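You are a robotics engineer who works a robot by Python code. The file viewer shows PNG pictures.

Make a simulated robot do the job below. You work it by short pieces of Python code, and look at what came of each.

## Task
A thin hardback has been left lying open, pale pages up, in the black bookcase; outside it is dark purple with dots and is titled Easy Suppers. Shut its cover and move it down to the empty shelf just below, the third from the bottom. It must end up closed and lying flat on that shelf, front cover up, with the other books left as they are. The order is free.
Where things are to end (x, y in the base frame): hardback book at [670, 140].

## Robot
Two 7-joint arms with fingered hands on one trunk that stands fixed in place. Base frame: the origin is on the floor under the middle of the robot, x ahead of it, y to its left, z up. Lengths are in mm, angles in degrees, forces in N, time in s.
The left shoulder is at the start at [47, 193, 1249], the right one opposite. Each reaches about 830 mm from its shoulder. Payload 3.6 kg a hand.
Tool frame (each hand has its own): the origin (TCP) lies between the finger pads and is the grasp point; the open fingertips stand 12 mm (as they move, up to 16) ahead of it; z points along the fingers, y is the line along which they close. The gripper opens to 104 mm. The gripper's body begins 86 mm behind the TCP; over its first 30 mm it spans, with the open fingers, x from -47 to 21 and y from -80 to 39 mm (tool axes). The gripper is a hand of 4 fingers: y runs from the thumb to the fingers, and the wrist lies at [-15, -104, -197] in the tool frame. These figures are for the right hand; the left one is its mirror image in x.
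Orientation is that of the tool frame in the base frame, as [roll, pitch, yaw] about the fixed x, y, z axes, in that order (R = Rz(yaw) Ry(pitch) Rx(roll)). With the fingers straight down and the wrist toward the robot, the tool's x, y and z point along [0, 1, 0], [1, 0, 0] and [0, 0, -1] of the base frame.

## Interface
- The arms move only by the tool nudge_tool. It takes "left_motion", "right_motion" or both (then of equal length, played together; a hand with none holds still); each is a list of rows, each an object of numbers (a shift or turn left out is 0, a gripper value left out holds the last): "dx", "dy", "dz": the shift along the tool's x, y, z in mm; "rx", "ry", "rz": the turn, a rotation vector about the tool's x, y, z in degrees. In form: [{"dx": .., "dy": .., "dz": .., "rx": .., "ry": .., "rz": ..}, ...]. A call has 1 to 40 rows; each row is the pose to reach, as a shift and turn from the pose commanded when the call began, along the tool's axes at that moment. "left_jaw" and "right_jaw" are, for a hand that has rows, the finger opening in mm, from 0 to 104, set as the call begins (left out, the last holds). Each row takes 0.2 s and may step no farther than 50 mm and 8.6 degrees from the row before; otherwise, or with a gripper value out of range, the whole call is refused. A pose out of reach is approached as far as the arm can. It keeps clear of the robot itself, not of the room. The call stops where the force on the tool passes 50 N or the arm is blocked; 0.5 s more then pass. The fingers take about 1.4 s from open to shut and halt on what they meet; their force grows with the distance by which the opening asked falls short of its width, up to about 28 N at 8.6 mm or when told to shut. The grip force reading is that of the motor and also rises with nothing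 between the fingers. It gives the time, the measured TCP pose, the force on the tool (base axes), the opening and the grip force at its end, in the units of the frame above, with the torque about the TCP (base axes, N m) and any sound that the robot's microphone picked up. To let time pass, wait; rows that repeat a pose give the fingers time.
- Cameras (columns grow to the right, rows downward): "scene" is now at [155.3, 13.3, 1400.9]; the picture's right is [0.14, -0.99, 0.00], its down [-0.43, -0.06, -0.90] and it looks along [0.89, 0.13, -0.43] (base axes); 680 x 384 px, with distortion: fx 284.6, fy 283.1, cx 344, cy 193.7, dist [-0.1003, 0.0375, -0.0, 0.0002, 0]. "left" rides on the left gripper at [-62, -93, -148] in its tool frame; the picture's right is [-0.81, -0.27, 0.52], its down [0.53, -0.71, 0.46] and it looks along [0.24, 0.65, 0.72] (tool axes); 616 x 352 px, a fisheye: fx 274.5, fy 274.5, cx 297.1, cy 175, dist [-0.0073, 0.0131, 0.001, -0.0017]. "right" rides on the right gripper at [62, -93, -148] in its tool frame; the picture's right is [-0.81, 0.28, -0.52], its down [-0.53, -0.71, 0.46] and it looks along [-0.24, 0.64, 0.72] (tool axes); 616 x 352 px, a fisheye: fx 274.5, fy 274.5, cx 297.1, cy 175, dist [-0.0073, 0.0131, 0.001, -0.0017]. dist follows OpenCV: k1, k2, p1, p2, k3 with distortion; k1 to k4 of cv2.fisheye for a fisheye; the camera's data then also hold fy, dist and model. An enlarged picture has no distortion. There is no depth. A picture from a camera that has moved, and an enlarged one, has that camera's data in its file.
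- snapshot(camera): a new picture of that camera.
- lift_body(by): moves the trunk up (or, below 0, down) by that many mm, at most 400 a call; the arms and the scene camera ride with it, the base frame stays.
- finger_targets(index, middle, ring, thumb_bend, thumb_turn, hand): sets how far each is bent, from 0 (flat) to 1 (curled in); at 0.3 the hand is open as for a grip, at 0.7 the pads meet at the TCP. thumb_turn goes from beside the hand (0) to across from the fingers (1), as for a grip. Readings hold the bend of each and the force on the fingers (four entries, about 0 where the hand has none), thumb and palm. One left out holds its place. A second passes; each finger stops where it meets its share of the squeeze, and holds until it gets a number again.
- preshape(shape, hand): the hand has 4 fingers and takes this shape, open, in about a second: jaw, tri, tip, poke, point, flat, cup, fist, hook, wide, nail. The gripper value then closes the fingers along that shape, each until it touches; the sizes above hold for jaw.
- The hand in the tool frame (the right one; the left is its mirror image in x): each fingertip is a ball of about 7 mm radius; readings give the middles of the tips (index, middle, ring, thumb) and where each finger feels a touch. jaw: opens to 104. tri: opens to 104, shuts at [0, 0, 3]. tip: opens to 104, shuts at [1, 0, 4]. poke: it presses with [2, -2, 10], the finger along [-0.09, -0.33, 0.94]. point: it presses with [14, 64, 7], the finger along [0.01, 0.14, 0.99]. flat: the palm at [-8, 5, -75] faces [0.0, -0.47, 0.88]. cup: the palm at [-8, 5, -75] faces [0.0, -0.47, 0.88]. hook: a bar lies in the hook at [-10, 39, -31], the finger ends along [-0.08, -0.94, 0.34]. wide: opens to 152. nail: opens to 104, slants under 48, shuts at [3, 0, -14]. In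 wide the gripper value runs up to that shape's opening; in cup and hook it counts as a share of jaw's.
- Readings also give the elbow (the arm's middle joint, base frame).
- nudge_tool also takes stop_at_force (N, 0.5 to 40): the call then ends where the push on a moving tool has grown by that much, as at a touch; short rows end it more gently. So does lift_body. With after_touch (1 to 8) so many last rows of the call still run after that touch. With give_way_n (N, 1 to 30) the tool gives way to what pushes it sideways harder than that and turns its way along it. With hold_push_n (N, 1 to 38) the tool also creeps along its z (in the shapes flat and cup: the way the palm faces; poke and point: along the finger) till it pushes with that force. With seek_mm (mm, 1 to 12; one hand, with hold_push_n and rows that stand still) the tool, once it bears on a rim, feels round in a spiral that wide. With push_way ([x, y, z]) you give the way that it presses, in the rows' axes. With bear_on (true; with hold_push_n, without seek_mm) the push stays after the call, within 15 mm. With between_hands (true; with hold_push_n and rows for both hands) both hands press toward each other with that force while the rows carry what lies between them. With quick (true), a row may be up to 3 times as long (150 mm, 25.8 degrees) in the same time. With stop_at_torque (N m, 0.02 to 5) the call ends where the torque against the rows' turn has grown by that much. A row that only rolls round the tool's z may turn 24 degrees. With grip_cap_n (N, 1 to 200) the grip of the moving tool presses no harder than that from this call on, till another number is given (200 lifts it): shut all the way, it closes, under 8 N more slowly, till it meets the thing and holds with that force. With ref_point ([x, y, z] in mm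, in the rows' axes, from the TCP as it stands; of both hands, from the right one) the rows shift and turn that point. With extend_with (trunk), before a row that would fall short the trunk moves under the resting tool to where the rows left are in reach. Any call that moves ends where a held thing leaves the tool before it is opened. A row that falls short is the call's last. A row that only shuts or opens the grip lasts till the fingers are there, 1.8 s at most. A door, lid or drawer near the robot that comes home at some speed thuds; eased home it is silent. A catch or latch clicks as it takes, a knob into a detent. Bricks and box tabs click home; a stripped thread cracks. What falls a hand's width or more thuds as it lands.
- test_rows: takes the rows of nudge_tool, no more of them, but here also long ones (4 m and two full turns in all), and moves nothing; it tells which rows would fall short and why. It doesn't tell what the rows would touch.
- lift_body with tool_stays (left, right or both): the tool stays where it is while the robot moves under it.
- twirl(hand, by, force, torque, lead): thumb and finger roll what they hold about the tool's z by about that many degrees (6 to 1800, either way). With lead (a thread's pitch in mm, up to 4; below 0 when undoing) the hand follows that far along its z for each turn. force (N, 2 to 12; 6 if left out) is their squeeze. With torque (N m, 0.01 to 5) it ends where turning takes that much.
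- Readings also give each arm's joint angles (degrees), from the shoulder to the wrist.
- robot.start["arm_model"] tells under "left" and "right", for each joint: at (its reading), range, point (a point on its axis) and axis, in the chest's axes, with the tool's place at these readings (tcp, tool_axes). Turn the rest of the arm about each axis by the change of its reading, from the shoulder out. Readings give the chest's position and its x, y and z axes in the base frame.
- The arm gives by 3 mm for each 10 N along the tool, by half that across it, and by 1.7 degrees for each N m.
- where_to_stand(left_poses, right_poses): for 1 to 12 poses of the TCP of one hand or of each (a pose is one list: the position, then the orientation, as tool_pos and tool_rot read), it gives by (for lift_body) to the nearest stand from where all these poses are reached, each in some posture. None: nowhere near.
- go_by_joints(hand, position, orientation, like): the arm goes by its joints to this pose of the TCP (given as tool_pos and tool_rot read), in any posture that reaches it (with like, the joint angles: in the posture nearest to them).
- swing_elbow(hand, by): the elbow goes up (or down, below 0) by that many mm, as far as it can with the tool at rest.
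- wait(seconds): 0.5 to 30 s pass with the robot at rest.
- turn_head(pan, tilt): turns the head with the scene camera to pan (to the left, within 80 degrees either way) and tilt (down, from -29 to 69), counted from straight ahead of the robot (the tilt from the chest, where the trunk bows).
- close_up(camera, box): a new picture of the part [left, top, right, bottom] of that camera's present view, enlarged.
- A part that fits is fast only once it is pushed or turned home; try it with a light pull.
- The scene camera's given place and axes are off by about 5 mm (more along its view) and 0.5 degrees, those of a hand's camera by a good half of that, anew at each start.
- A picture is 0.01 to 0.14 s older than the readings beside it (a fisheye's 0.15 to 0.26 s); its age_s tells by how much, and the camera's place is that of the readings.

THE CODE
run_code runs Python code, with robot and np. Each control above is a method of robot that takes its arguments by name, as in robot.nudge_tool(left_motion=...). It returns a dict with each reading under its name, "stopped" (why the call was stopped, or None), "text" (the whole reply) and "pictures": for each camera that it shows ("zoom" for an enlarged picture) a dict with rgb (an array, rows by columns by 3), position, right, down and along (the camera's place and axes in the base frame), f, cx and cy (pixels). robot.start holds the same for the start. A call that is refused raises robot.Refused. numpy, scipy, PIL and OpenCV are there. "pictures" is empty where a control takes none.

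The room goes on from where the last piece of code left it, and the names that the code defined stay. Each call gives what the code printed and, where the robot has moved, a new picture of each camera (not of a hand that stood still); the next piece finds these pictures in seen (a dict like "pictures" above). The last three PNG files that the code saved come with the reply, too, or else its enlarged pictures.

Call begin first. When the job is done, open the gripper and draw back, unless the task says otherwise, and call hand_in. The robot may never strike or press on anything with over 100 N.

Request:
begin()

```text
The code runs in /workdir/runs/start0.
time: 0.0
left_tool_pos: [364.4, 210.5, 1514.5]
left_tool_rot: [180.0, -0.1, 89.9]
left_contact_force: [0.1, 0.4, 0.3]
left_moment: [-0.01, 0.01, -0.02]
left_grip_width: 103.7
left_gripper_force: 0.1
left_shape: jaw
left_bend: [0.3, 0.3, 0.3, 0.3, 0.97]
left_finger forces: [0.0, 0.0, 0.1, 0.0, 0.0, 0.0]
left_fingertips: [[-6.2, 58.3, 3.3], [10.7, 59.2, 4.3], [27.0, 60.0, -0.6], [-0.5, -59.1, 1.8]]
left_joint angles: [8.9, 142.3, 66.1, 75.7, 120.5, -101.8, 34.2]
left_elbow: [108.1, 361.2, 1505.2]
right_tool_pos: [412.2, -82.7, 1488.6]
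right_tool_rot: [179.9, -0.1, 89.9]
right_contact_force: [0.0, -0.5, 0.3]
right_moment: [0.02, 0.01, 0.0]
right_grip_width: 103.4
right_gripper_force: 0.1
right_shape: jaw
right_bend: [0.3, 0.3, 0.3, 0.3, 0.97]
right_finger forces: [0.0, 0.1, 0.0, 0.1, 0.0, 0.0]
right_fingertips: [[5.9, 57.8, 2.6], [-10.1, 59.4, 4.3], [-27.9, 58.3, -0.6], [0.0, -59.6, 1.9]]
right_joint angles: [158.1, 22.8, -71.2, 72.8, 93.8, -115.2, 52.8]
right_elbow: [236.6, -287.5, 1480.6]
trunk travel left (down, up): [-475.0, 61.0]
chest position: [27.6, -0.1, 1255.5]
chest axes: [[0.9416, -0.0002, -0.3368], [0.0002, 1.0, 0.0], [0.3368, -0.0001, 0.9416]]
head pan, tilt: [8.1, 25.7]
at 0 s; pictures: scene, right, left
```

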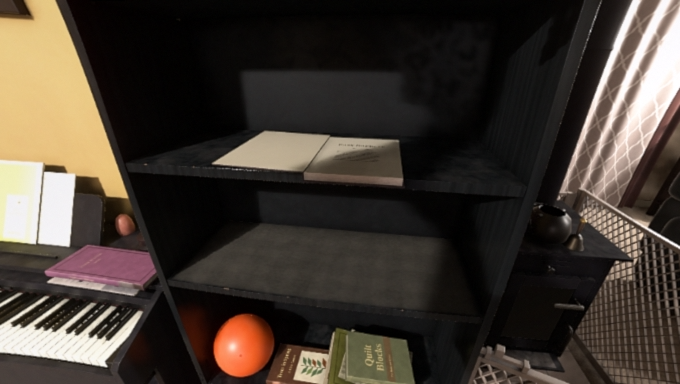

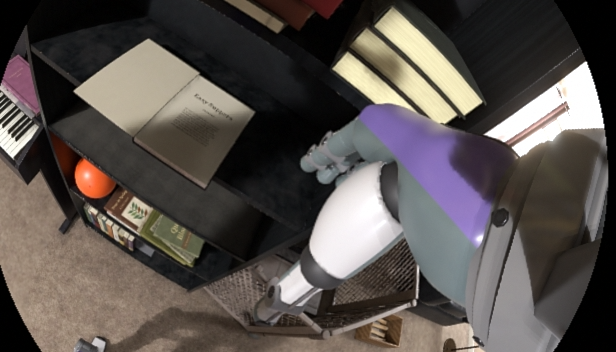

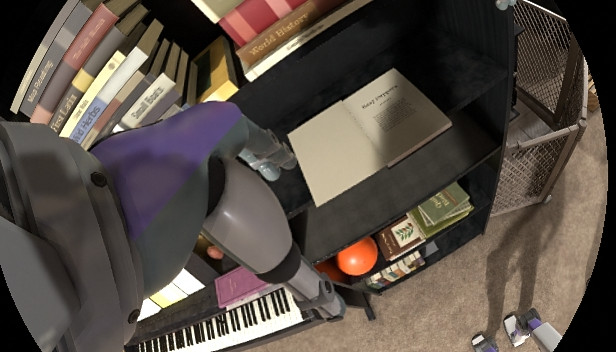

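```python
import json
print(robot.start.keys())
print(json.dumps(robot.start["arm_model"], default=str))
for k,p in robot.start["pictures"].items():
    print(k,{a:(b if a!='rgb' else b.shape) for a,b in p.items()})
r=robot.close_up(camera="scene",box=[200,100,430,230])
print(r['text'])
print({a:(b if a!='rgb' else b.shape) for a,b in r['pictures']['zoom'].items()})
z1=r['pictures']['zoom']
r=robot.close_up(camera="right",box=[60,30,270,200]); z2=r['pictures']['zoom']
r=robot.close_up(camera="left",box=[270,55,470,220]); z3=r['pictures']['zoom']
```

```text
dict_keys(['stopped', 'text', 'time', 'left_tool_pos', 'left_tool_rot', 'left_contact_force', 'left_moment', 'left_grip_width', 'left_gripper_force', 'left_shape', 'left_bend', 'left_finger forces', 'left_fingertips', 'left_joint angles', 'left_elbow', 'right_tool_pos', 'right_tool_rot', 'right_contact_force', 'right_moment', 'right_grip_width', 'right_gripper_force', 'right_shape', 'right_bend', 'right_finger forces', 'right_fingertips', 'right_joint angles', 'right_elbow', 'trunk travel left (down, up)', 'chest position', 'chest axes', 'head pan, tilt', 'pictures', 'arm_model'])
{"left": {"at": [8.94, 142.33, 66.07, 75.7, 120.5, -101.76, 34.24], "range": [[-66.0, 170.0], [-23.0, 147.0], [-147.0, 147.0], [2.0, 144.0], [-164.0, 164.0], [-115.0, 115.0], [-172.0, 172.0]], "point": [[20.0, 124.6, 0.0], [20.0, 192.6, 0.0], [8.5, 249.8, 73.2], [-9.2, 362.2, 261.9], [10.3, 333.9, 352.3], [63.9, 226.2, 506.8], [109.9, 226.2, 476.6]], "axis": [[0.0, -1.0, 0.0], [0.9879, 0.0, 0.1554], [0.123, -0.6111, -0.782], [0.9415, 0.3211, -0.1028], [-0.2738, 0.5502, -0.7889], [-0.3083, -0.8271, -0.4699], [-0.8361, 0.0, 0.5485]], "slides": [false, false, false, false, false, false, false], "tcp": [228.8, 211.2, 356.4], "tool_axes": [[-0.0005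, 1.0, -0.0007], [0.9413, 0.0007, 0.3376], [0.3376, -0.0005, -0.9413]]}, "right": {"at": [158.09, 22.77, -71.17, 72.8, 93.78, -115.17, 52.77], "range": [[-66.0, 170.0], [-23.0, 147.0], [-147.0, 147.0], [2.0, 144.0], [-164.0, 164.0], [-115.0, 115.0], [-172.0, 172.0]], "point": [[20.0, -124.6, 0.0], [20.0, -192.6, 0.0], [52.2, -228.8, 80.1], [122.6, -287.9, 280.3], [128.6, -239.9, 364.0], [118.1, -99.1, 499.7], [164.1, -99.1, 469.4]], "axis": [[0.0, -1.0, 0.0], [0.9278, 0.0, -0.3731], [0.3441, -0.387, 0.8555], [-0.9247, -0.2976, 0.2373], [-0.0537, 0.7192, 0.6927], [0.437, -0.6068, 0.664], [0.8355, 0.0004, -0.5495]], "slides": [false, false, false, false, false, false, false], "tcp": [282.9, -83.9, 349.1], "tool_axes": [[0.0009, 1.0, 0.002], [0.9417, -0.0015, 0.3365], [0.3365, 0.0016, -0.9417]]}}
scene {'position': array([ 155.3,   13.3, 1400.9]), 'right': array([ 0.1399, -0.9902,  0.    ]), 'down': array([-0.4287, -0.0605, -0.9014]), 'along': array([ 0.8926,  0.1261, -0.4329]), 'f': 284.6, 'cx': 344.0, 'cy': 193.7, 'fy': 283.1, 'dist': array([-0.1003,  0.0375, -0.    ,  0.0002,  0.    ]), 'model': 'radial', 'age_s': 0.016, 'rgb': (384, 680, 3)}
right {'position': array([ 319.9,  -22. , 1638.2]), 'right': array([ 0.274 , -0.8118,  0.5156]), 'down': array([-0.7142, -0.5309, -0.4563]), 'along': array([ 0.6442, -0.2432, -0.7252]), 'f': 274.5, 'cx': 297.1, 'cy': 175.0, 'fy': 274.5, 'dist': array([-0.0073,  0.0131,  0.001 , -0.0017]), 'model': 'fisheye', 'age_s': 0.219, 'rgb': (352, 616, 3)}
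left {'position': array([ 271.2,  149.2, 1663.7]), 'right': array([-0.2737, -0.8119, -0.5157]), 'down': array([-0.7139,  0.5308, -0.4567]), 'along': array([ 0.6444,  0.2431, -0.725 ]), 'f': 274.5, 'cx': 297.1, 'cy': 175.0, 'fy': 274.5, 'dist': array([-0.0073,  0.0131,  0.001 , -0.0017]), 'model': 'fisheye', 'age_s': 0.221, 'rgb': (352, 616, 3)}
2.85 times; it has an f, cx and cy of its own
{'position': array([ 155.3,   13.3, 1400.9]), 'right': array([ 0.1399, -0.9902,  0.    ]), 'down': array([-0.4287, -0.0605, -0.9014]), 'along': array([ 0.8926,  0.1261, -0.4329]), 'f': 811.8, 'cx': 427.5, 'cy': 277.9, 'age_s': 0.016, 'rgb': (385, 680, 3)}
at 0 s; pictures: 002_zoom.png, 003_zoom.png, 004_zoom.png
```

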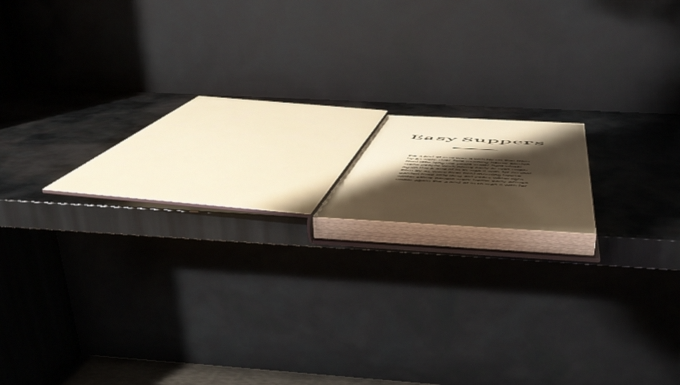

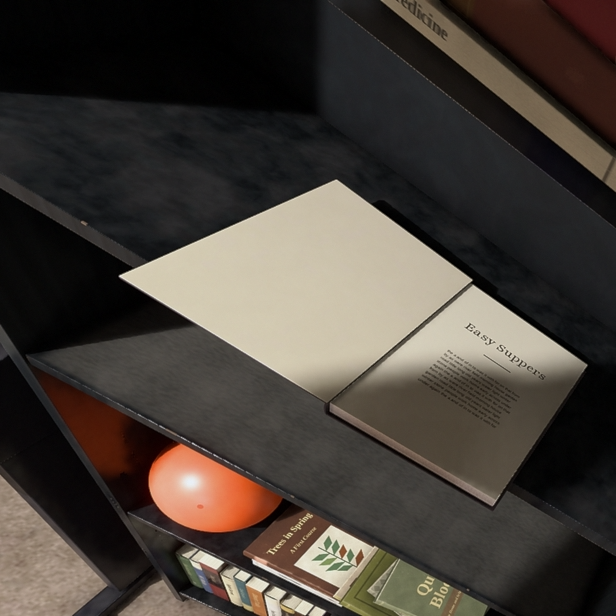

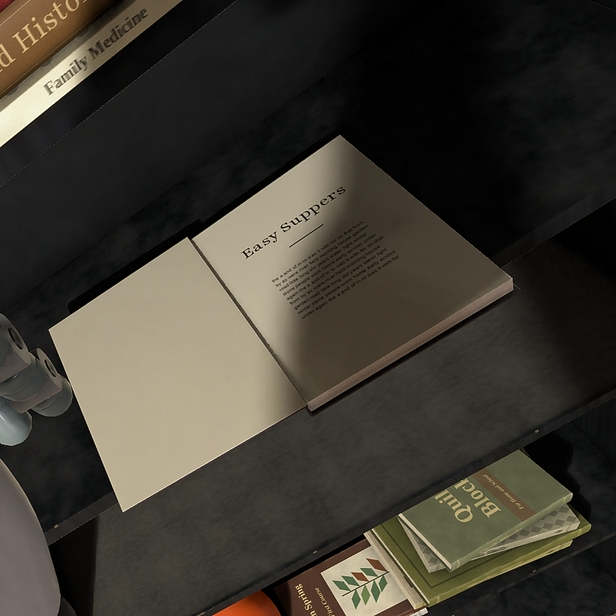

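```python
import cv2
from PIL import Image
from scipy.spatial.transform import Rotation as Rot
np.set_printoptions(precision=1,suppress=True,linewidth=150)
def ray(p,u,v):
    if 'dist' in p and p.get('model')=='fisheye':
        K=np.array([[p['f'],0,p['cx']],[0,p['fy'],p['cy']],[0,0,1]])
        x,y=cv2.fisheye.undistortPoints(np.array([[[u,v]]],float),K,np.array(p['dist']))[0,0]
    elif 'dist' in p:
        K=np.array([[p['f'],0,p['cx']],[0,p['fy'],p['cy']],[0,0,1]])
        x,y=cv2.undistortPoints(np.array([[[u,v]]],float),K,np.array(p['dist']))[0,0]
    else:
        x=(u-p['cx'])/p['f']; y=(v-p['cy'])/p['f']
    d=p['along']+x*p['right']+y*p['down']
    return np.array(p['position']),d/np.linalg.norm(d)
def proj(p,X):
    X=np.atleast_2d(np.array(X,float))-p['position']
    c=np.stack([X@p['right'],X@p['down'],X@p['along']],1)
    if 'dist' in p:
        K=np.array([[p['f'],0,p['cx']],[0,p['fy'],p['cy']],[0,0,1]])
        if p['model']=='fisheye':
            return cv2.fisheye.projectPoints(c[None],np.zeros(3),np.zeros(3),K,np.array(p['dist']))[0][0]
        return cv2.projectPoints(c,np.zeros(3),np.zeros(3),K,np.array(p['dist']))[0][:,0]
    return np.stack([p['cx']+p['f']*c[:,0]/c[:,2],p['cy']+p['f']*c[:,1]/c[:,2]],1)
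def tri(*obs):
    A=np.zeros((3,3));b=np.zeros(3);rs=[]
    for p,u,v in obs:
        o,d=ray(p,u,v);M=np.eye(3)-np.outer(d,d);A+=M;b+=M@o;rs.append((o,M))
    X=np.linalg.solve(A,b)
    return X,[round(float(np.linalg.norm(M@(X-o))),1) for o,M in rs]
def onz(p,u,v,z):
    o,d=ray(p,u,v);return o+d*(z-o[2])/d[2]
def onx(p,u,v,x):
    o,d=ray(p,u,v);return o+d*(x-o[0])/d[0]
pts={'A':[(43,191),(119,276),(122,512)],'B':[(198,96),(337,180),(49,329)],'C':[(387,111),(472,279),(187,238)],'D':[(310,214),(326,402),(305,405)],'E':[(584,124),(587,365),(340,135)],'F':[(596,233),(495,498),(512,278)],'G':[(313,217),(330,404),(307,402)]}
for k,v in pts.items():
    print(k,*tri((z1,*v[0]),(z2,*v[1]),(z3,*v[2])))
def up(p,name,s=2,g=0.5):
    im=(255*(p['rgb']/255.)**g).astype(np.uint8)
    Image.fromarray(cv2.resize(im,None,fx=s,fy=s,interpolation=cv2.INTER_CUBIC)).save(name)
S0=robot.start['pictures']
up(S0['scene'],'a.png');up(S0['right'],'b.png');up(S0['left'],'c.png')
```

```text
A [ 539.7  276.7 1255.2] [2.6, 3.6, 4.0]
B [ 751.1  274.5 1257.8] [2.6, 2.0, 3.5]
C [ 752.4  127.7 1251.1] [2.1, 2.7, 3.3]
D [ 539.9  128.8 1249.8] [2.4, 3.2, 4.1]
E [ 750.7  -19.  1247. ] [2.0, 2.4, 3.8]
F [ 543.6  -18.2 1246.4] [2.6, 3.8, 4.8]
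G [ 541.7  127.  1247.7] [2.9, 2.9, 4.9]
at 0 s; pictures: a.png, b.png, c.png
```

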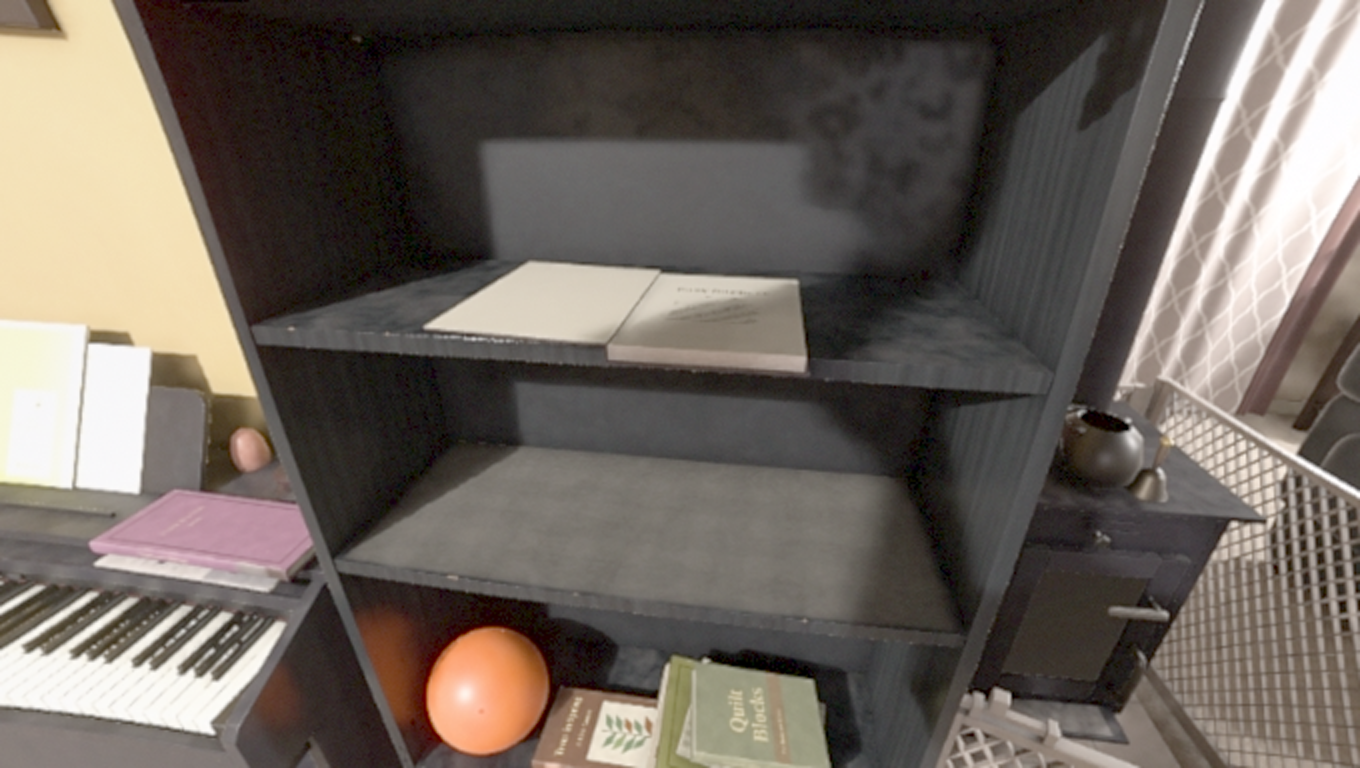

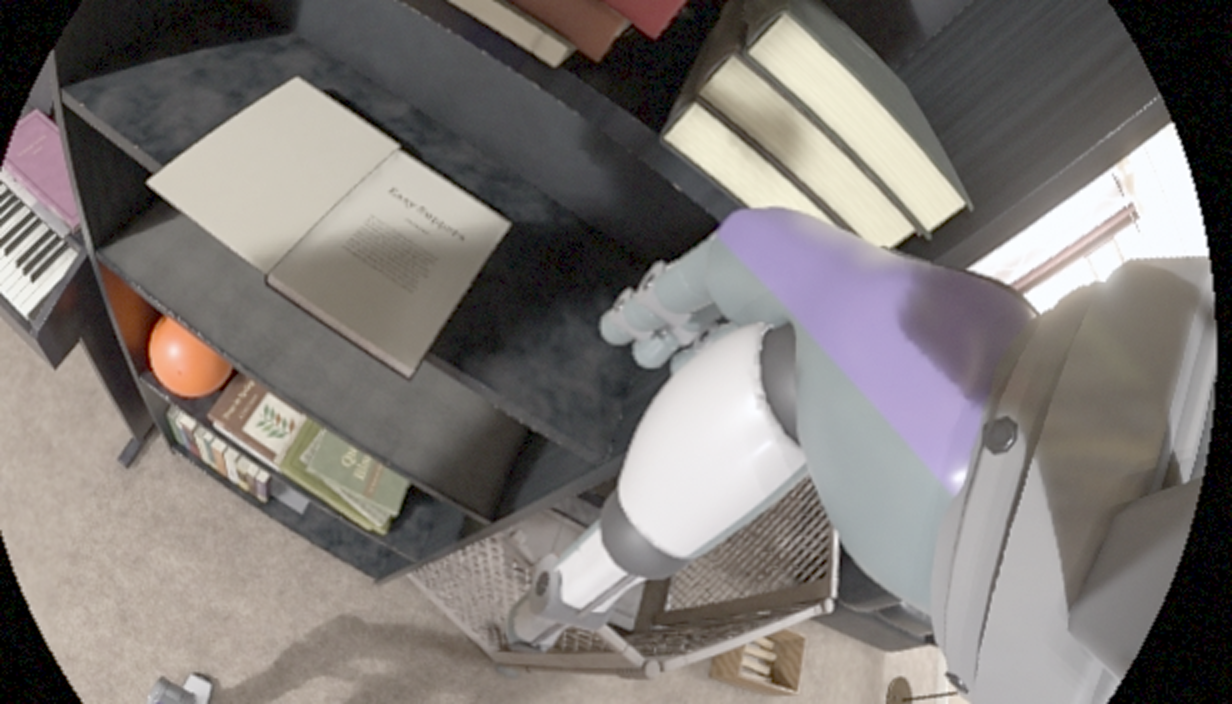

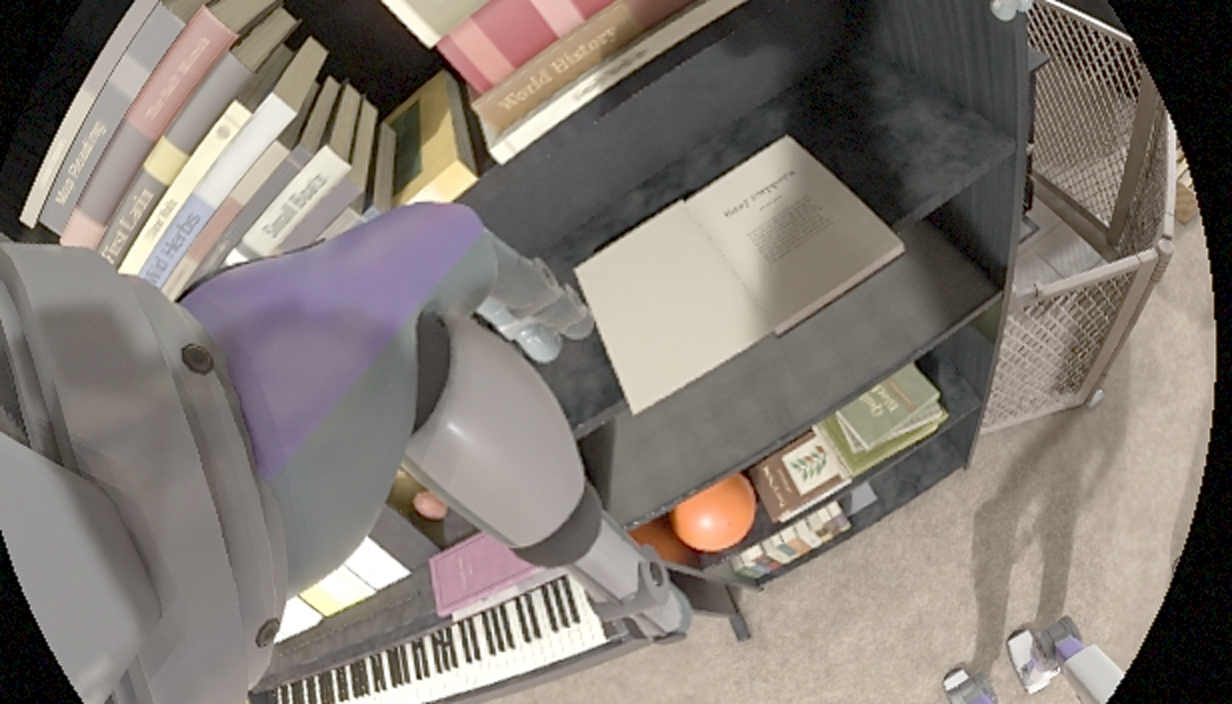

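```python
s,rr,ll=S0['scene'],S0['right'],S0['left']
def h(p,u,v): return (p,u/2-.25,v/2-.25)
print('upper FL',tri(h(s,252,326),h(rr,62,92)))
print('upper FR',tri(h(s,1052,373),h(ll,1015,143)))
print('lower FL',tri(h(s,336,558),h(rr,98,253)))
print('lower FR',tri(h(s,965,633),h(ll,1003,288),h(rr,492,520)))
print('upper BL',onz(*h(rr,295,33),1230))
print('lower BL',onz(*h(s,450,443),930),onz(*h(s,905,478),930))
for q in [(470,55),(560,100),(735,215)]: print(onx(*h(rr,*q),570))
for q in [(480,175),(600,97),(730,18)]: print(onx(*h(ll,*q),570))
r=robot.close_up(camera="scene",box=[270,150,420,200]); z4=r['pictures']['zoom']; up(z4,'a.png',2)
r=robot.close_up(camera="right",box=[120,115,240,215]); z5=r['pictures']['zoom']; up(z5,'b.png',1.5)
r=robot.close_up(camera="left",box=[370,80,490,180]); z6=r['pictures']['zoom']; up(z6,'c.png',1.5)
```

```text
upper FL (array([ 574.9,  485.1, 1234.2]), [0.3, 0.3])
upper FR (array([ 579.7, -213.7, 1228.1]), [2.2, 2.2])
lower FL (array([574.3, 482.3, 951.8]), [0.0, 0.0])
lower FR (array([ 575.1, -207.1,  950.2]), [5.3, 9.0, 4.2])
upper BL [ 855.9  370.  1230. ]
lower BL [868.  502.6 930. ] [ 869.2 -203.6  930. ]
[ 570.    49.8 1494.6]
[ 570.    -3.2 1501. ]
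[ 570.  -111.6 1507.9]
[ 570.   226.1 1518.9]
[ 570.   140.3 1513. ]
[ 570.    46.5 1510.6]
at 0 s; pictures: a.png, b.png, c.png
```

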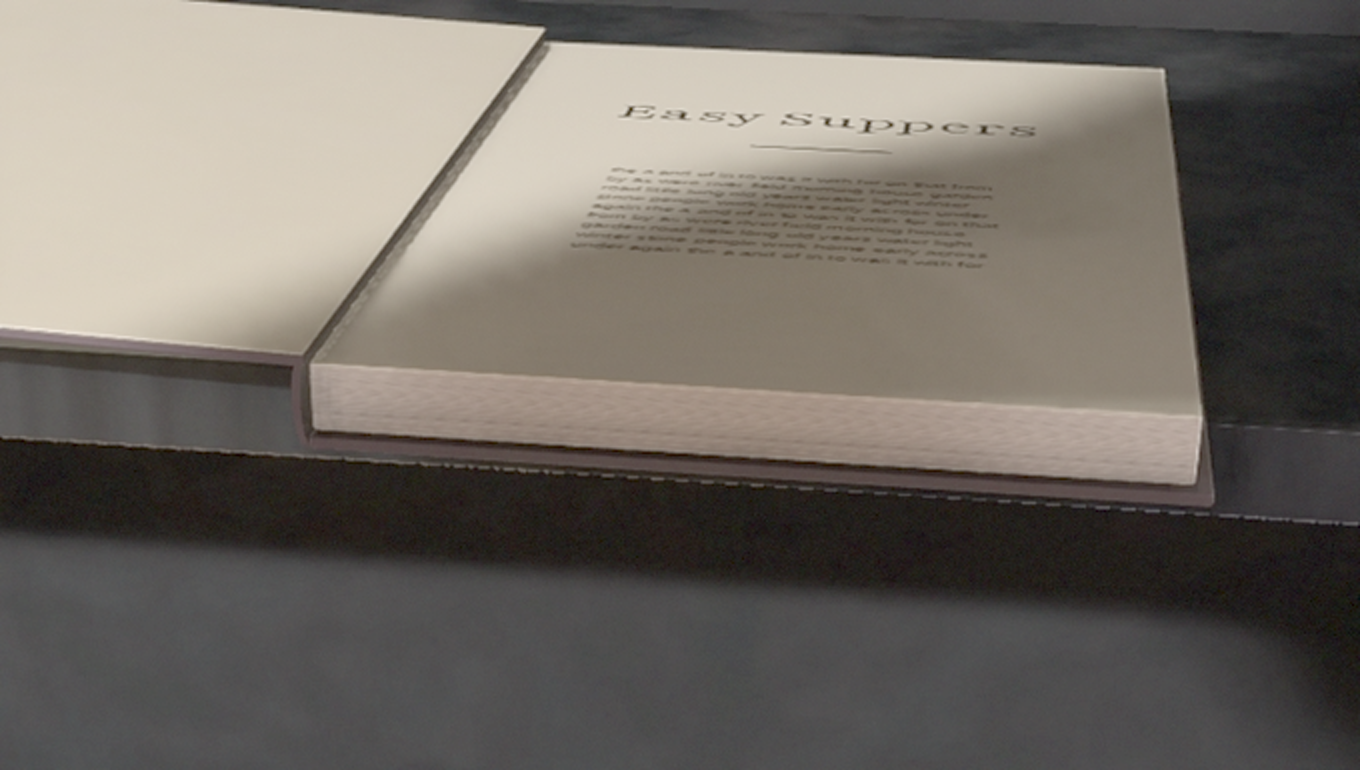

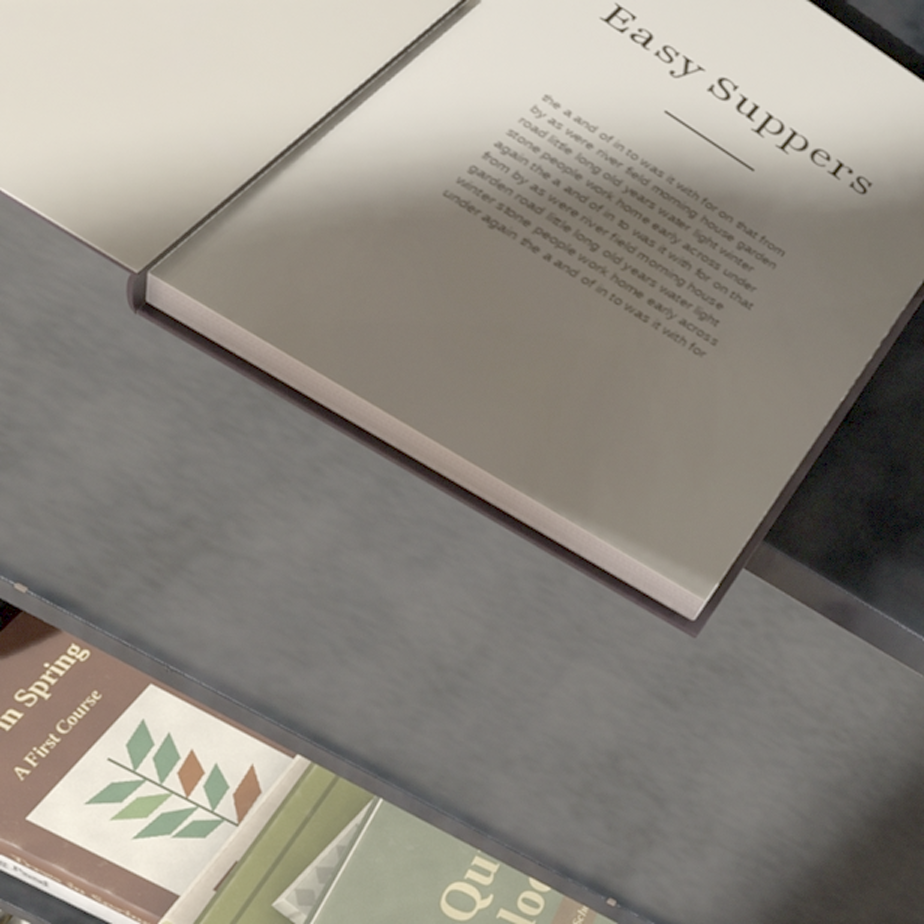

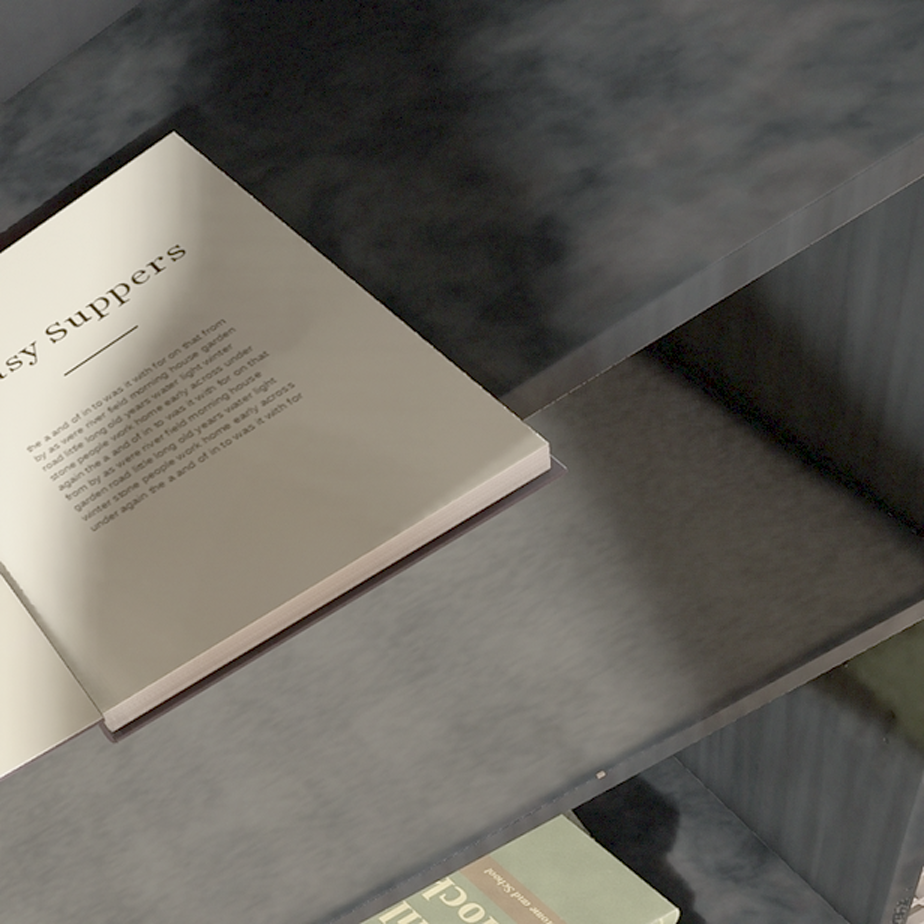

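```python
from scipy.optimize import least_squares
AM=robot.start['arm_model']
ST={'r':robot.start}
def RR(rpy): return Rot.from_euler('xyz',rpy,degrees=True).as_matrix()
def rpy(R): return Rot.from_matrix(R).as_euler('xyz',degrees=True).tolist()
def fk(hand,q,st=None):
    st=st or ST['r']; m=AM[hand]
    R=np.eye(3);t=np.zeros(3);P=[]
    for i in range(7):
        a=np.array(m['axis'][i]);a/=np.linalg.norm(a);p=np.array(m['point'][i])
        P.append(R@p+t)
        Ri=Rot.from_rotvec(a*np.radians(q[i]-m['at'][i])).as_matrix()
        t=R@(p-Ri@p)+t;R=R@Ri
    C=np.array(st['chest axes']).T;c=np.array(st['chest position'])
    return C@(R@np.array(m['tcp'])+t)+c, C@R@np.array(m['tool_axes']).T, [C@p+c for p in P]
print(fk('left',AM['left']['at']))
def ik(hand,p,R,q0,st=None,w=0.02):
    rg=np.array(AM[hand]['range'])
    def f(q):
        a,b,_=fk(hand,q,st)
        return np.r_[a-p,200*Rot.from_matrix(b@R.T).as_rotvec(),w*(q-q0)]
    s=least_squares(f,np.clip(q0,rg[:,0]+3,rg[:,1]-3),bounds=(rg[:,0]+2,rg[:,1]-2))
    return s.x,np.linalg.norm(s.fun[:6])
def Rphi(phi,yaw=0,pitch=0):
    f=np.radians(phi);z=np.array([1.,0,0]);y=np.array([0,np.cos(f),np.sin(f)])
    return Rot.from_euler('yz',[pitch,yaw],degrees=True).as_matrix()@np.stack([np.cross(y,z),y,z],1)
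HY,HZ=128.,1249.
def arc(al,r=120,x=550): return np.array([x,HY+r*np.cos(np.radians(al)),HZ+r*np.sin(np.radians(al))])
rng=np.random.default_rng(0)
for al,phi in [(0,-90),(0,-50),(90,0),(170,70),(180,90)]:
    print(al,phi,robot.where_to_stand(left_poses=[list(arc(al))+rpy(Rphi(phi))])['text'])
    seenq=[]
    for k in range(10):
        rg=np.array(AM['left']['range']);q0=rng.uniform(rg[:,0],rg[:,1])*0.7
        q,e=ik('left',arc(al),Rphi(phi),q0)
        if e<2: print('  ',q,fk('left',q)[2][3])
```

```text
(array([ 363.1,  211. , 1514. ]), array([[-0.,  1.,  0.],
       [ 1.,  0., -0.],
       [-0.,  0., -1.]]), [array([  46.5,  124.5, 1248.8]), array([  46.5,  192.5, 1248.8]), array([  60.3,  249.7, 1321.6]), array([ 107.2,  362.1, 1505.2]), array([ 156. ,  333.8, 1583.8]), array([ 258.5,  226. , 1711.2]), array([ 291.6,  226. , 1667.3])])
0 -90 by: 0.0
   [  70.4   30.9  -10.8  125.7 -147.4  113.    27.9] [ 274.1  347.8 1099.5]
   [  70.4   30.9  -10.9  125.7   32.6 -113.  -152.1] [ 274.1  347.8 1099.5]
   [  76.3   45.8  -24.   125.7 -135.9  102.6   41.6] [ 250.   407.8 1146.7]
   [ -28.4  116.1   63.1  125.7 -117.6   64.2   69.4] [ 174.8  461.3 1346.1]
   [  70.4   30.9  -10.9  125.7 -147.4  113.    27.9] [ 274.1  347.9 1099.6]
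   [  99.6   62.3  -56.   125.7   55.1  -85.2 -123.6] [ 213.   457.6 1235.8]
   [  86.1   55.9  -38.8  125.7   50.8  -93.2 -129.7] [ 229.6  440.8 1193.8]
0 -50 by: 0.0
   [  -8.6  145.    30.3  128.2 -125.9   68.3   72.4] [ 193.8  359.4 1469.3]
   [  62.3   -3.3   -3.   128.2  -28.5 -109.4  138. ] [ 278.9  173.1 1039.5]
   [  -8.9  144.6   30.7  128.2 -126.    68.7   72.1] [ 194.4  361.2 1467.6]
   [  62.2   -7.    -0.8  128.2  -31.3 -107.4  134.4] [ 277.3  154.  1040.3]
   [ 62.2  -6.3  -1.2 128.2 149.2 107.8 -45. ] [ 277.6  157.4 1040.1]
   [ 62.9 -19.7   6.7 128.2 -39.4 -99.5 123. ] [ 269.5   90.5 1053.6]
   [  85.9   46.5  -46.6  128.2   22.1 -113.  -159.4] [ 265.2  404.2 1174.3]
   [ 63.1 -21.    7.5 128.2 -40.2 -98.6 121.9] [ 268.4   84.2 1055.9]
   [ 63.  -20.9   7.4 128.2 139.9  98.7 -58. ] [ 268.5   84.8 1055.6]
solution.py:74: UserWarning: Gimbal lock detected. Setting third angle to zero since it is not possible to uniquely determine all angles.
90 0 by: 0.0
   [ 68.5 -19.7 -20.4 116.6 -64.8 -87.8 101.9] [ 283.    77.5 1078.3]
   [ 68.  -21.  -19.6 116.6 -65.6 -86.5 101.3] [ 279.7   71.5 1078. ]
   [  77.    -2.8  -32.   116.6  -52.6 -105.1  112.4] [ 321.4  161.6 1101.5]
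   [ 68.  -21.  -19.6 116.6 114.4  86.5 -78.7] [ 279.7   71.5 1078. ]
   [ 68.  -21.  -19.6 116.6 -65.6 -86.5 101.3] [ 279.7   71.5 1078. ]
   [ 68.  -21.  -19.6 116.6 114.4  86.5 -78.7] [ 279.7   71.5 1078. ]
170 70 by: 0.0
   [ 42.7  -8.2 -34.9 113.7 -85.  -43.9  80.3] [188.5 131.6 976.1]
   [ 63.8  12.2 -57.7 113.7 -70.3 -74.6  88. ] [ 273.5  234.5 1036.8]
   [ 47.   -2.6 -39.7 113.7 -81.4 -51.4  81.5] [209.2 159.9 982.9]
   [ 61.8  11.  -55.6 113.8 108.5  72.3 -92.8] [ 267.3  228.4 1029.3]
   [ 35.  -21.  -26.  113.7  85.8  27.9 -99.9] [147.4  68.8 979.1]
   [  40.4  -11.6  -32.3  113.7   92.8   39.4 -100.2] [176.5 114.3 974.6]
   [ 35.  -21.  -26.  113.7 -94.1 -27.9  80. ] [147.4  68.8 979.1]
180 90 by: 0.0
   [ 30.3 -21.  -19.7 116.7 -77.4  -9.   50. ] [126.3  71.5 970.9]
   [ 74.5  25.2 -72.3 116.6 116.5  75.8 -97.4] [ 292.   300.1 1086.4]
   [  38.5   -4.   -31.2  116.6  100.8   28.9 -116.7] [170.2 155.7 963.2]
   [ 71.2  24.1 -68.6 116.6 115.1  72.7 -99. ] [ 284.6  295.1 1072.8]
   [ 30.3 -21.  -19.7 116.7 -77.6  -9.   50.3] [126.3  71.5 970.9]
   [  36.5   -7.4  -28.7  116.6  100.    24.7 -118.3] [160.1 138.4 961.8]
   [ 58.   17.3 -54.1 116.6 -70.5 -58.7  74.8] [ 249.   262.9 1020.2]
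   [ 40.4  -1.1 -33.5 116.6 -78.3 -32.5  64.6] [179.2 170.4 965.7]
   [ 77.8  26.  -75.9 116.6 -62.  -78.7  84.2] [ 298.9  304.  1100.2]
at 0 s; pictures: scene
```

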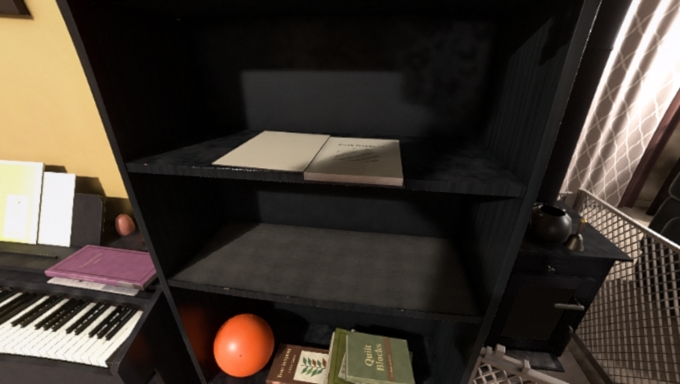

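```python
import warnings; warnings.filterwarnings('ignore')
def path_ik(hand,poses,q0):
    out=[];q=np.array(q0,float)
    for p,R in poses:
        q,e=ik(hand,p,R,q);out.append((q.copy(),e,fk(hand,q)[2][3]))
    return out
for hand,yaw in [('right',0),('left',-20)]:
    print(hand)
    poses=[(arc(al),Rphi(-60+al*(140/170),yaw)) for al in range(0,171,17)]
    rg=np.array(AM[hand]['range'])
    n=0
    for k in range(12):
        q0=rng.uniform(rg[:,0],rg[:,1])*0.6
        o=path_ik(hand,poses,q0)
        if max(a[1] for a in o)<2:
            for i in (0,5,10): print('   ',o[i][0],o[i][2])
            print();n+=1
            if n>3:break
```

```text
right
    [113.9 -17.6 -75.4  74.   35.5 -82.1 -75.8] [ 333.9  -71.6 1277.6]
    [ 91.9   2.1 -49.  108.6   9.4 -64.5 -37.2] [ 349.9 -182.2 1171.6]
    [ 33.7 -21.  -20.6 118.1 -32.2 -11.1  -2.8] [142.6 -71.3 976.4]

left
    [  63.2   16.4    4.   128.6   17.7 -113.   152. ] [ 273.3  282.4 1052.1]
    [ 82.5  28.1 -39.7 129.9 -14.1 -99.4 126.8] [ 309.3  323.1 1139. ]
    [ 85.3  36.3 -79.3 120.5 -55.6 -69.3 110.2] [ 293.2  354.1 1142.7]

    [  63.2   16.4    3.9  128.6   17.8 -113.   152. ] [ 273.3  282.5 1052.2]
    [ 82.5  28.1 -39.7 129.9 -14.1 -99.4 126.8] [ 309.3  323.1 1139. ]
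    [ 85.3  36.3 -79.3 120.5 -55.6 -69.3 110.2] [ 293.2  354.1 1142.7]

    [  63.3   31.6   -4.8  128.6   29.6 -106.5  167.8] [ 252.   353.7 1075.6]
    [  90.2   34.8  -48.9  129.9   -8.4 -101.4  136.8] [ 306.1  352.7 1177.1]
    [ 94.7  37.  -89.9 120.5 -53.  -75.9 115.2] [ 304.1  357.  1179.9]
at 0 s; pictures: none, as the robot has not moved
```

```python
from scipy.spatial.transform import Slerp
CMD={}
def meas(hand,r=None):
    r=r or ST['r']; return np.array(r[hand+'_tool_pos'],float),RR(r[hand+'_tool_rot'])
for hd in ('left','right'): CMD[hd]=meas(hd)
def interp(a,b,mm=25,deg=6):
    n=int(max(1,np.ceil(np.linalg.norm(b[0]-a[0])/mm),np.ceil(np.degrees(Rot.from_matrix(a[1].T@b[1]).magnitude())/deg)))
    rv=Rot.from_matrix(a[1].T@b[1]).as_rotvec()
    return [(a[0]+(b[0]-a[0])*i/n,a[1]@Rot.from_rotvec(rv*i/n).as_matrix()) for i in range(1,n+1)]
def torows(base,poses):
    rows=[]
    for p,R in poses:
        d=base[1].T@(p-base[0]);w=np.degrees(Rot.from_matrix(base[1].T@R).as_rotvec())
        rows.append(dict(zip(['dx','dy','dz','rx','ry','rz'],[float(x) for x in np.r_[d,w]])))
    return rows
def show(r,hand):
    p,R=meas(hand,r)
    print('t',r['time'],'stopped',r['stopped'],'pos',p,'z',np.round(R[:,2],3).tolist(),'y',np.round(R[:,1],3).tolist())
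    for k in ['contact_force','moment','grip_width','gripper_force','finger forces','fingertips','bend','joint angles','elbow']:
        print('  ',k,r.get(hand+'_'+k),end=';')
    print()
    ex=[l for l in r['text'].split('\n') if not l.startswith(('left_','right_','time','chest','head pan','trunk travel'))]
    if ex: print('  >>',ex)
def way(hand,wps,mm=25,deg=6):
    a=CMD[hand];ps=[]
    for b in wps:
        b=(np.array(b[0],float),b[1]);ps+=interp(a,b,mm,deg);a=b
    return ps
def test(hand,wps,mm=45,deg=8):
    ps=way(hand,wps,mm,deg)
    print(len(ps),robot.test_rows(**{hand+'_motion':torows(CMD[hand],ps)})['text'])
def go(hand,wps,mm=25,deg=6,jaw=None,hold=0,quiet=False,**kw):
    ps=way(hand,wps,mm,deg);ps+= [ps[-1]]*hold
    while ps:
        c,ps=ps[:40],ps[40:]
        a={hand+'_motion':torows(CMD[hand],c)}
        if jaw is not None:a[hand+'_jaw']=jaw
        r=robot.nudge_tool(**a,**kw);ST['r']=r
        m=meas(hand,r)
        err=np.linalg.norm(m[0]-c[-1][0]);ea=np.degrees(Rot.from_matrix(m[1].T@c[-1][1]).magnitude())
        if r['stopped'] or err>6 or ea>3:
            print('!! stop/short',r['stopped'],round(err,1),round(ea,1));CMD[hand]=m;break
        CMD[hand]=c[-1]
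    if not quiet: show(r,hand)
    return r
def sync(hand,r):
    ST['r']=r;CMD[hand]=meas(hand,r)
Y=12
stage=(np.array([470,60,1340.]),Rphi(10,Y))
test('right',[stage])
test('right',[stage,(arc(0,x=490)+[0,0,10],Rphi(-60,Y))])
```

```text
16 right hand would fall short: row 7, 8, 9, 10, 11, 12, 13, 14, 15, 16 (row 7: the arm would meet the robot's body; short by 15.0 mm and 9.0 degrees; another posture of the arm reaches the last pose; with extend_with the robot looks for a place from which the rows are in reach)
right fingertips at the last pose, as now bent (base frame): [[460.0, 116.0, 1345.0], [462.0, 115.0, 1362.0], [458.0, 111.0, 1379.0], [483.0, 2.0, 1330.0]]
25 right hand would fall short: row 7, 8, 9, 10, 11, 12, 13, 14, 15, 16, 17, 18, 19, 20, 21, 22, 23, 24, 25 (row 7: the arm would meet the robot's body; short by 15.0 mm and 9.0 degrees; another posture of the arm reaches the last pose; with extend_with the robot looks for a place from which the rows are in reach)
right fingertips at the last pose, as now bent (base frame): [[487.0, 271.0, 1206.0], [485.0, 286.0, 1214.0], [478.0, 299.0, 1223.0], [497.0, 218.0, 1311.0]]
at 0 s; pictures: scene
```

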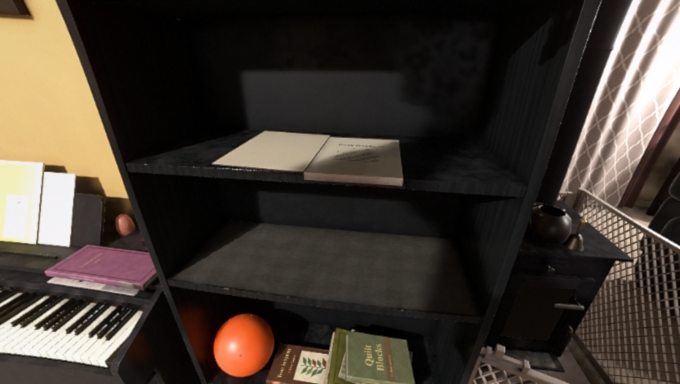

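```python
R0=CMD['right'][1]
w1=(np.array([430,-100,1300.]),R0)
w2=(np.array([480,0,1300.]),Rphi(45,Y))
test('right',[w1,w2])
test('right',[w1,w2,(np.array([490,128,1340.]),Rphi(0,Y))])
test('right',[w1,w2,(np.array([490,128,1340.]),Rphi(0,Y)),(arc(0,x=490)+[0,0,10],Rphi(-60,Y))])
o=path_ik('right',way('right',[w1,w2,(np.array([490,128,1340.]),Rphi(0,Y)),(arc(0,x=490)+[0,0,10],Rphi(-60,Y))],45,12),ST['r']['right_joint angles'])
for a in o: print(a[0],round(a[1],1),a[2],fk('right',a[0])[2][5])
```

```text
18 right hand would fall short: row 14, 15, 16, 17, 18 (row 14: joint 4 at its end (1 is at the shoulder); short by 7.0 mm and 8.0 degrees; another posture of the arm reaches the last pose; with extend_with the robot looks for a place from which the rows are in reach)
right fingertips at the last pose, as now bent (base frame): [[473.0, 44.0, 1337.0], [476.0, 33.0, 1350.0], [475.0, 20.0, 1362.0], [490.0, -42.0, 1259.0]]
24 right hand would fall short: row 14, 15, 16, 17, 18 (row 14: joint 4 at its end (1 is at the shoulder); short by 7.0 mm and 8.0 degrees; another posture of the arm reaches the last pose; with extend_with the robot looks for a place from which the rows are in reach)
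right fingertips at the last pose, as now bent (base frame): [[480.0, 184.0, 1335.0], [481.0, 185.0, 1352.0], [477.0, 185.0, 1369.0], [504.0, 70.0, 1341.0]]
32 right hand would fall short: row 14, 15, 16, 17, 18 (row 14: joint 4 at its end (1 is at the shoulder); short by 7.0 mm and 8.0 degrees; another posture of the arm reaches the last pose; with extend_with the robot looks for a place from which the rows are in reach)
right fingertips at the last pose, as now bent (base frame): [[487.0, 271.0, 1206.0], [485.0, 286.0, 1214.0], [478.0, 299.0, 1223.0], [497.0, 218.0, 1311.0]]
[ 154.1   27.2  -71.2   83.3   94.2 -112.6   58.1] 0.0 [ 247.2 -310.7 1458.4] [ 310.9 -101.4 1648. ]
[ 150.3   31.1  -71.7   92.2   94.  -109.9   62.4] 0.0 [ 254.1 -330.2 1438.9] [ 314.5 -104.8 1610.3]
[ 146.6   34.6  -72.5   99.9   93.  -107.2   65.9] 0.0 [ 259.1 -346.9 1419.5] [ 318.  -108.3 1572.5]
[ 142.9   37.7  -73.6  106.8   91.1 -104.3   69. ] 0.0 [ 262.6 -361.3 1400.4] [ 321.6 -111.7 1534.8]
[ 139.3   40.4  -75.2  112.8   88.5 -101.3   71.6] 0.0 [ 265.  -373.7 1381.5] [ 325.1 -115.2 1497.1]
[139.4  40.9 -75.6 119.8  80.3 -97.7  71.1] 0.0 [ 263.8 -375.6 1381. ] [ 299.6 -104.8 1477. ]
[139.   41.4 -76.8 126.6  70.9 -94.4  70.7] 0.0 [ 263.5 -377.7 1378.4] [ 278.1  -98.1 1452. ]
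[138.1  41.9 -78.7 132.9  60.  -91.4  70.3] 0.0 [ 264.7 -380.  1373.1] [ 261.9  -94.9 1423.1]
[136.4  42.6 -81.7 138.4  47.1 -88.4  69.6] 0.0 [ 267.1 -382.6 1364.5] [ 251.8  -94.8 1391.4]
[133.8  43.2 -85.3 142.   33.  -85.2  67.7] 2.3 [ 271.3 -384.9 1352. ] [ 250.1  -96.4 1360.5]
[131.6  43.3 -90.1 142.   19.3 -79.5  65.2] 12.8 [ 275.4 -385.6 1341.1] [ 262.   -96.5 1335.3]
[ 132.3   44.6 -100.6  142.    -0.1  -72.2   68.3] 15.1 [ 272.2 -391.3 1336.9] [ 276.4 -104.3 1298.9]
[ 130.    46.2 -107.8  142.   -20.5  -67.8   70.5] 4.7 [ 270.8 -398.6 1322.4] [ 285.4 -115.7 1262.5]
[ 126.5   47.1 -111.   138.6  -37.8  -61.9   72.4] 0.0 [ 271.7 -402.8 1306.1] [ 304.6 -123.7 1236.7]
[ 134.3   41.4 -112.5  136.2  -28.2  -57.8   64. ] 0.0 [ 279.8 -379.1 1343.6] [ 309.3 -102.2 1264.4]
[ 142.7   34.9 -114.4  132.8  -18.   -53.4   56.9] 0.0 [ 280.2 -349.4 1386.4] [ 313.3  -77.1 1293.9]
[ 151.4   27.4 -116.8  128.1   -8.   -47.9   51.1] 0.0 [ 270.8 -313.3 1431.2] [ 316.4  -48.1 1324.4]
[ 160.2   19.  -119.7  122.1    1.7  -40.7   46.1] 0.0 [ 250.2 -270.2 1473.8] [ 318.7  -15.2 1355. ]
[ 166.4   10.2 -123.9  118.2    8.1  -35.5   41.5] 0.0 [ 231.  -224.2 1500. ] [ 317.6   14.1 1360.2]
[ 168.     3.4 -123.6  113.4   21.3  -30.9   25.8] 0.0 [ 224.4 -187.2 1506.6] [ 315.6   47.6 1363.8]
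[ 168.    -3.  -122.   107.6   39.8  -28.9    3.2] 0.0 [ 222.5 -152.  1504.7] [ 312.7   85.  1365. ]
[ 168.   -10.1 -121.   100.7   59.5  -29.5  -20.6] 0.0 [ 218.2 -113.5 1498.5] [ 309.2  125.5 1362.9]
[ 167.5  -17.8 -120.5   92.5   77.2  -33.   -43. ] 0.0 [ 212.9  -73.6 1486. ] [ 305.2  168.7 1357. ]
at 0 s; pictures: scene
```

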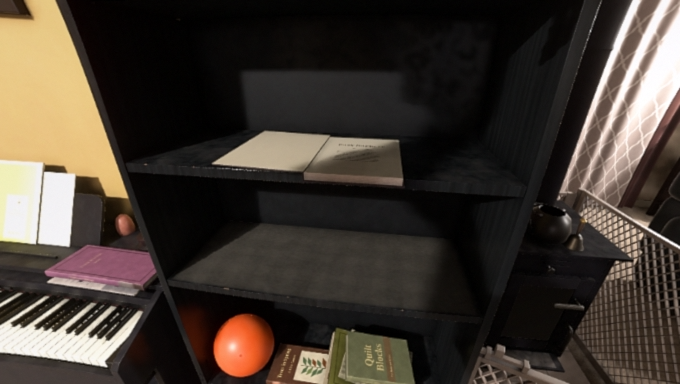

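```python
def testw(hand,wps):
    print(robot.test_rows(**{hand+'_motion':torows(CMD[hand],[(np.array(p,float),R) for p,R in wps])})['text'])
w1=(np.array([430,-20,1300.]),R0)
w2=(np.array([485,100,1300.]),Rphi(30,Y))
w3=(arc(0,x=490)+[0,0,5],Rphi(-60,Y))
arcw=[(arc(al),Rphi(-60+al*(140/170),Y)) for al in range(0,171,17)]
testw('right',[w1,w2,w3]+arcw)
test('right',[w1,w2,w3])
```

```text
every row is in reach
right fingertips at the last pose, as now bent (base frame): [[549.0, 25.0, 1326.0], [553.0, 9.0, 1330.0], [553.0, -8.0, 1333.0], [553.0, -1.0, 1212.0]]
31 right hand would fall short: row 30 (row 30: the arm would meet the robot's body; short by 6.0 mm and 3.0 degrees; another posture of the arm reaches the last pose; with extend_with the robot looks for a place from which the rows are in reach)
right fingertips at the last pose, as now bent (base frame): [[487.0, 271.0, 1201.0], [485.0, 286.0, 1209.0], [478.0, 299.0, 1218.0], [497.0, 218.0, 1306.0]]
at 0 s; pictures: scene
```

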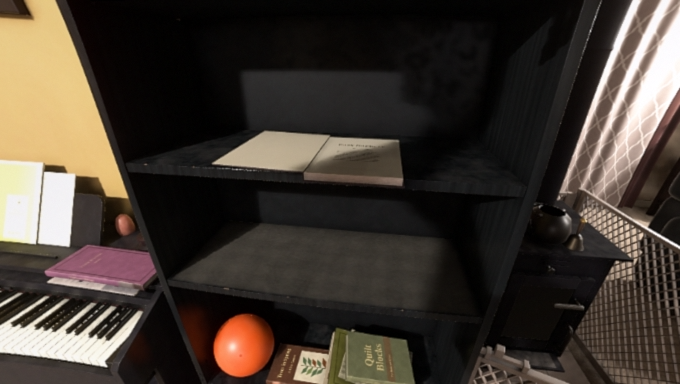

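```python
r=go('right',[w1,w2],mm=25,deg=6,jaw=40)
```

```text
t 6.0 stopped None pos [ 483.6  100.8 1300.2] z [0.978, 0.21, -0.002] y [-0.181, 0.847, 0.5]
   contact_force [-0.9, -0.4, -1.0];   moment [0.01, 0.02, 0.02];   grip_width 40.2;   gripper_force 0.1;   finger forces [0.0, 0.0, 0.0, 0.1, 0.0, 0.0];   fingertips [[4.8, 26.6, 3.5], [-11.0, 27.2, 2.9], [-26.7, 27.3, -0.1], [-0.2, -27.5, 2.0]];   bend [0.54, 0.55, 0.54, 0.54, 1.0];   joint angles [137.9, 26.0, -114.5, 130.3, -22.1, -64.8, 63.3];   elbow [310.9, -306.7, 1375.3];
  >> ["right joints allow a turn about the tool's z of: [150.0, -50.0]"]
at 6 s; pictures: scene, right
```

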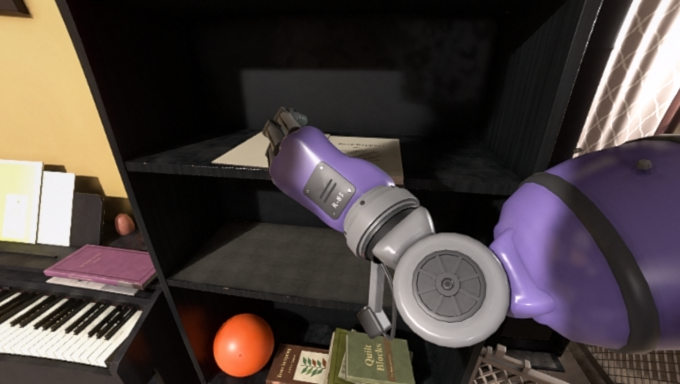

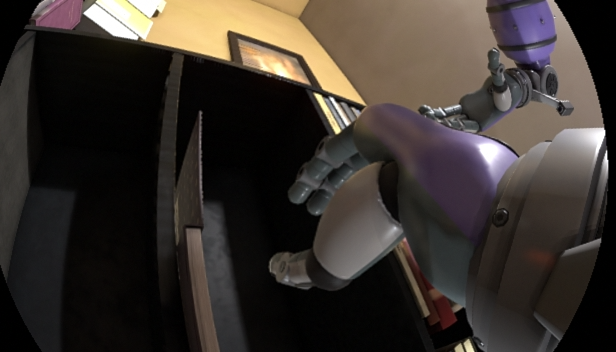

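```python
r=robot.close_up(camera="right",box=[120,90,300,352]); z7=r['pictures']['zoom']; up(z7,'a.png',1.5,0.6)
print(z7['position'],z7['rgb'].shape)
r=robot.snapshot(camera="left"); L1=r['pictures']['left']
u,v=proj(L1,CMD['right'][0])[0];print(u,v)
r=robot.close_up(camera="left",box=[int(u-70),int(v-60),int(u+110),int(v+120)]); up(r['pictures']['zoom'],'b.png',1.5,0.7)
r=robot.close_up(camera="right",box=[250,100,430,310]); up(r['pictures']['zoom'],'c.png',1.5,0.6)
```

```text
[ 349.1   18.9 1199.6] (616, 616, 3)
409.38047008025785 166.57560626674726
at 6 s; pictures: a.png, b.png, c.png
```

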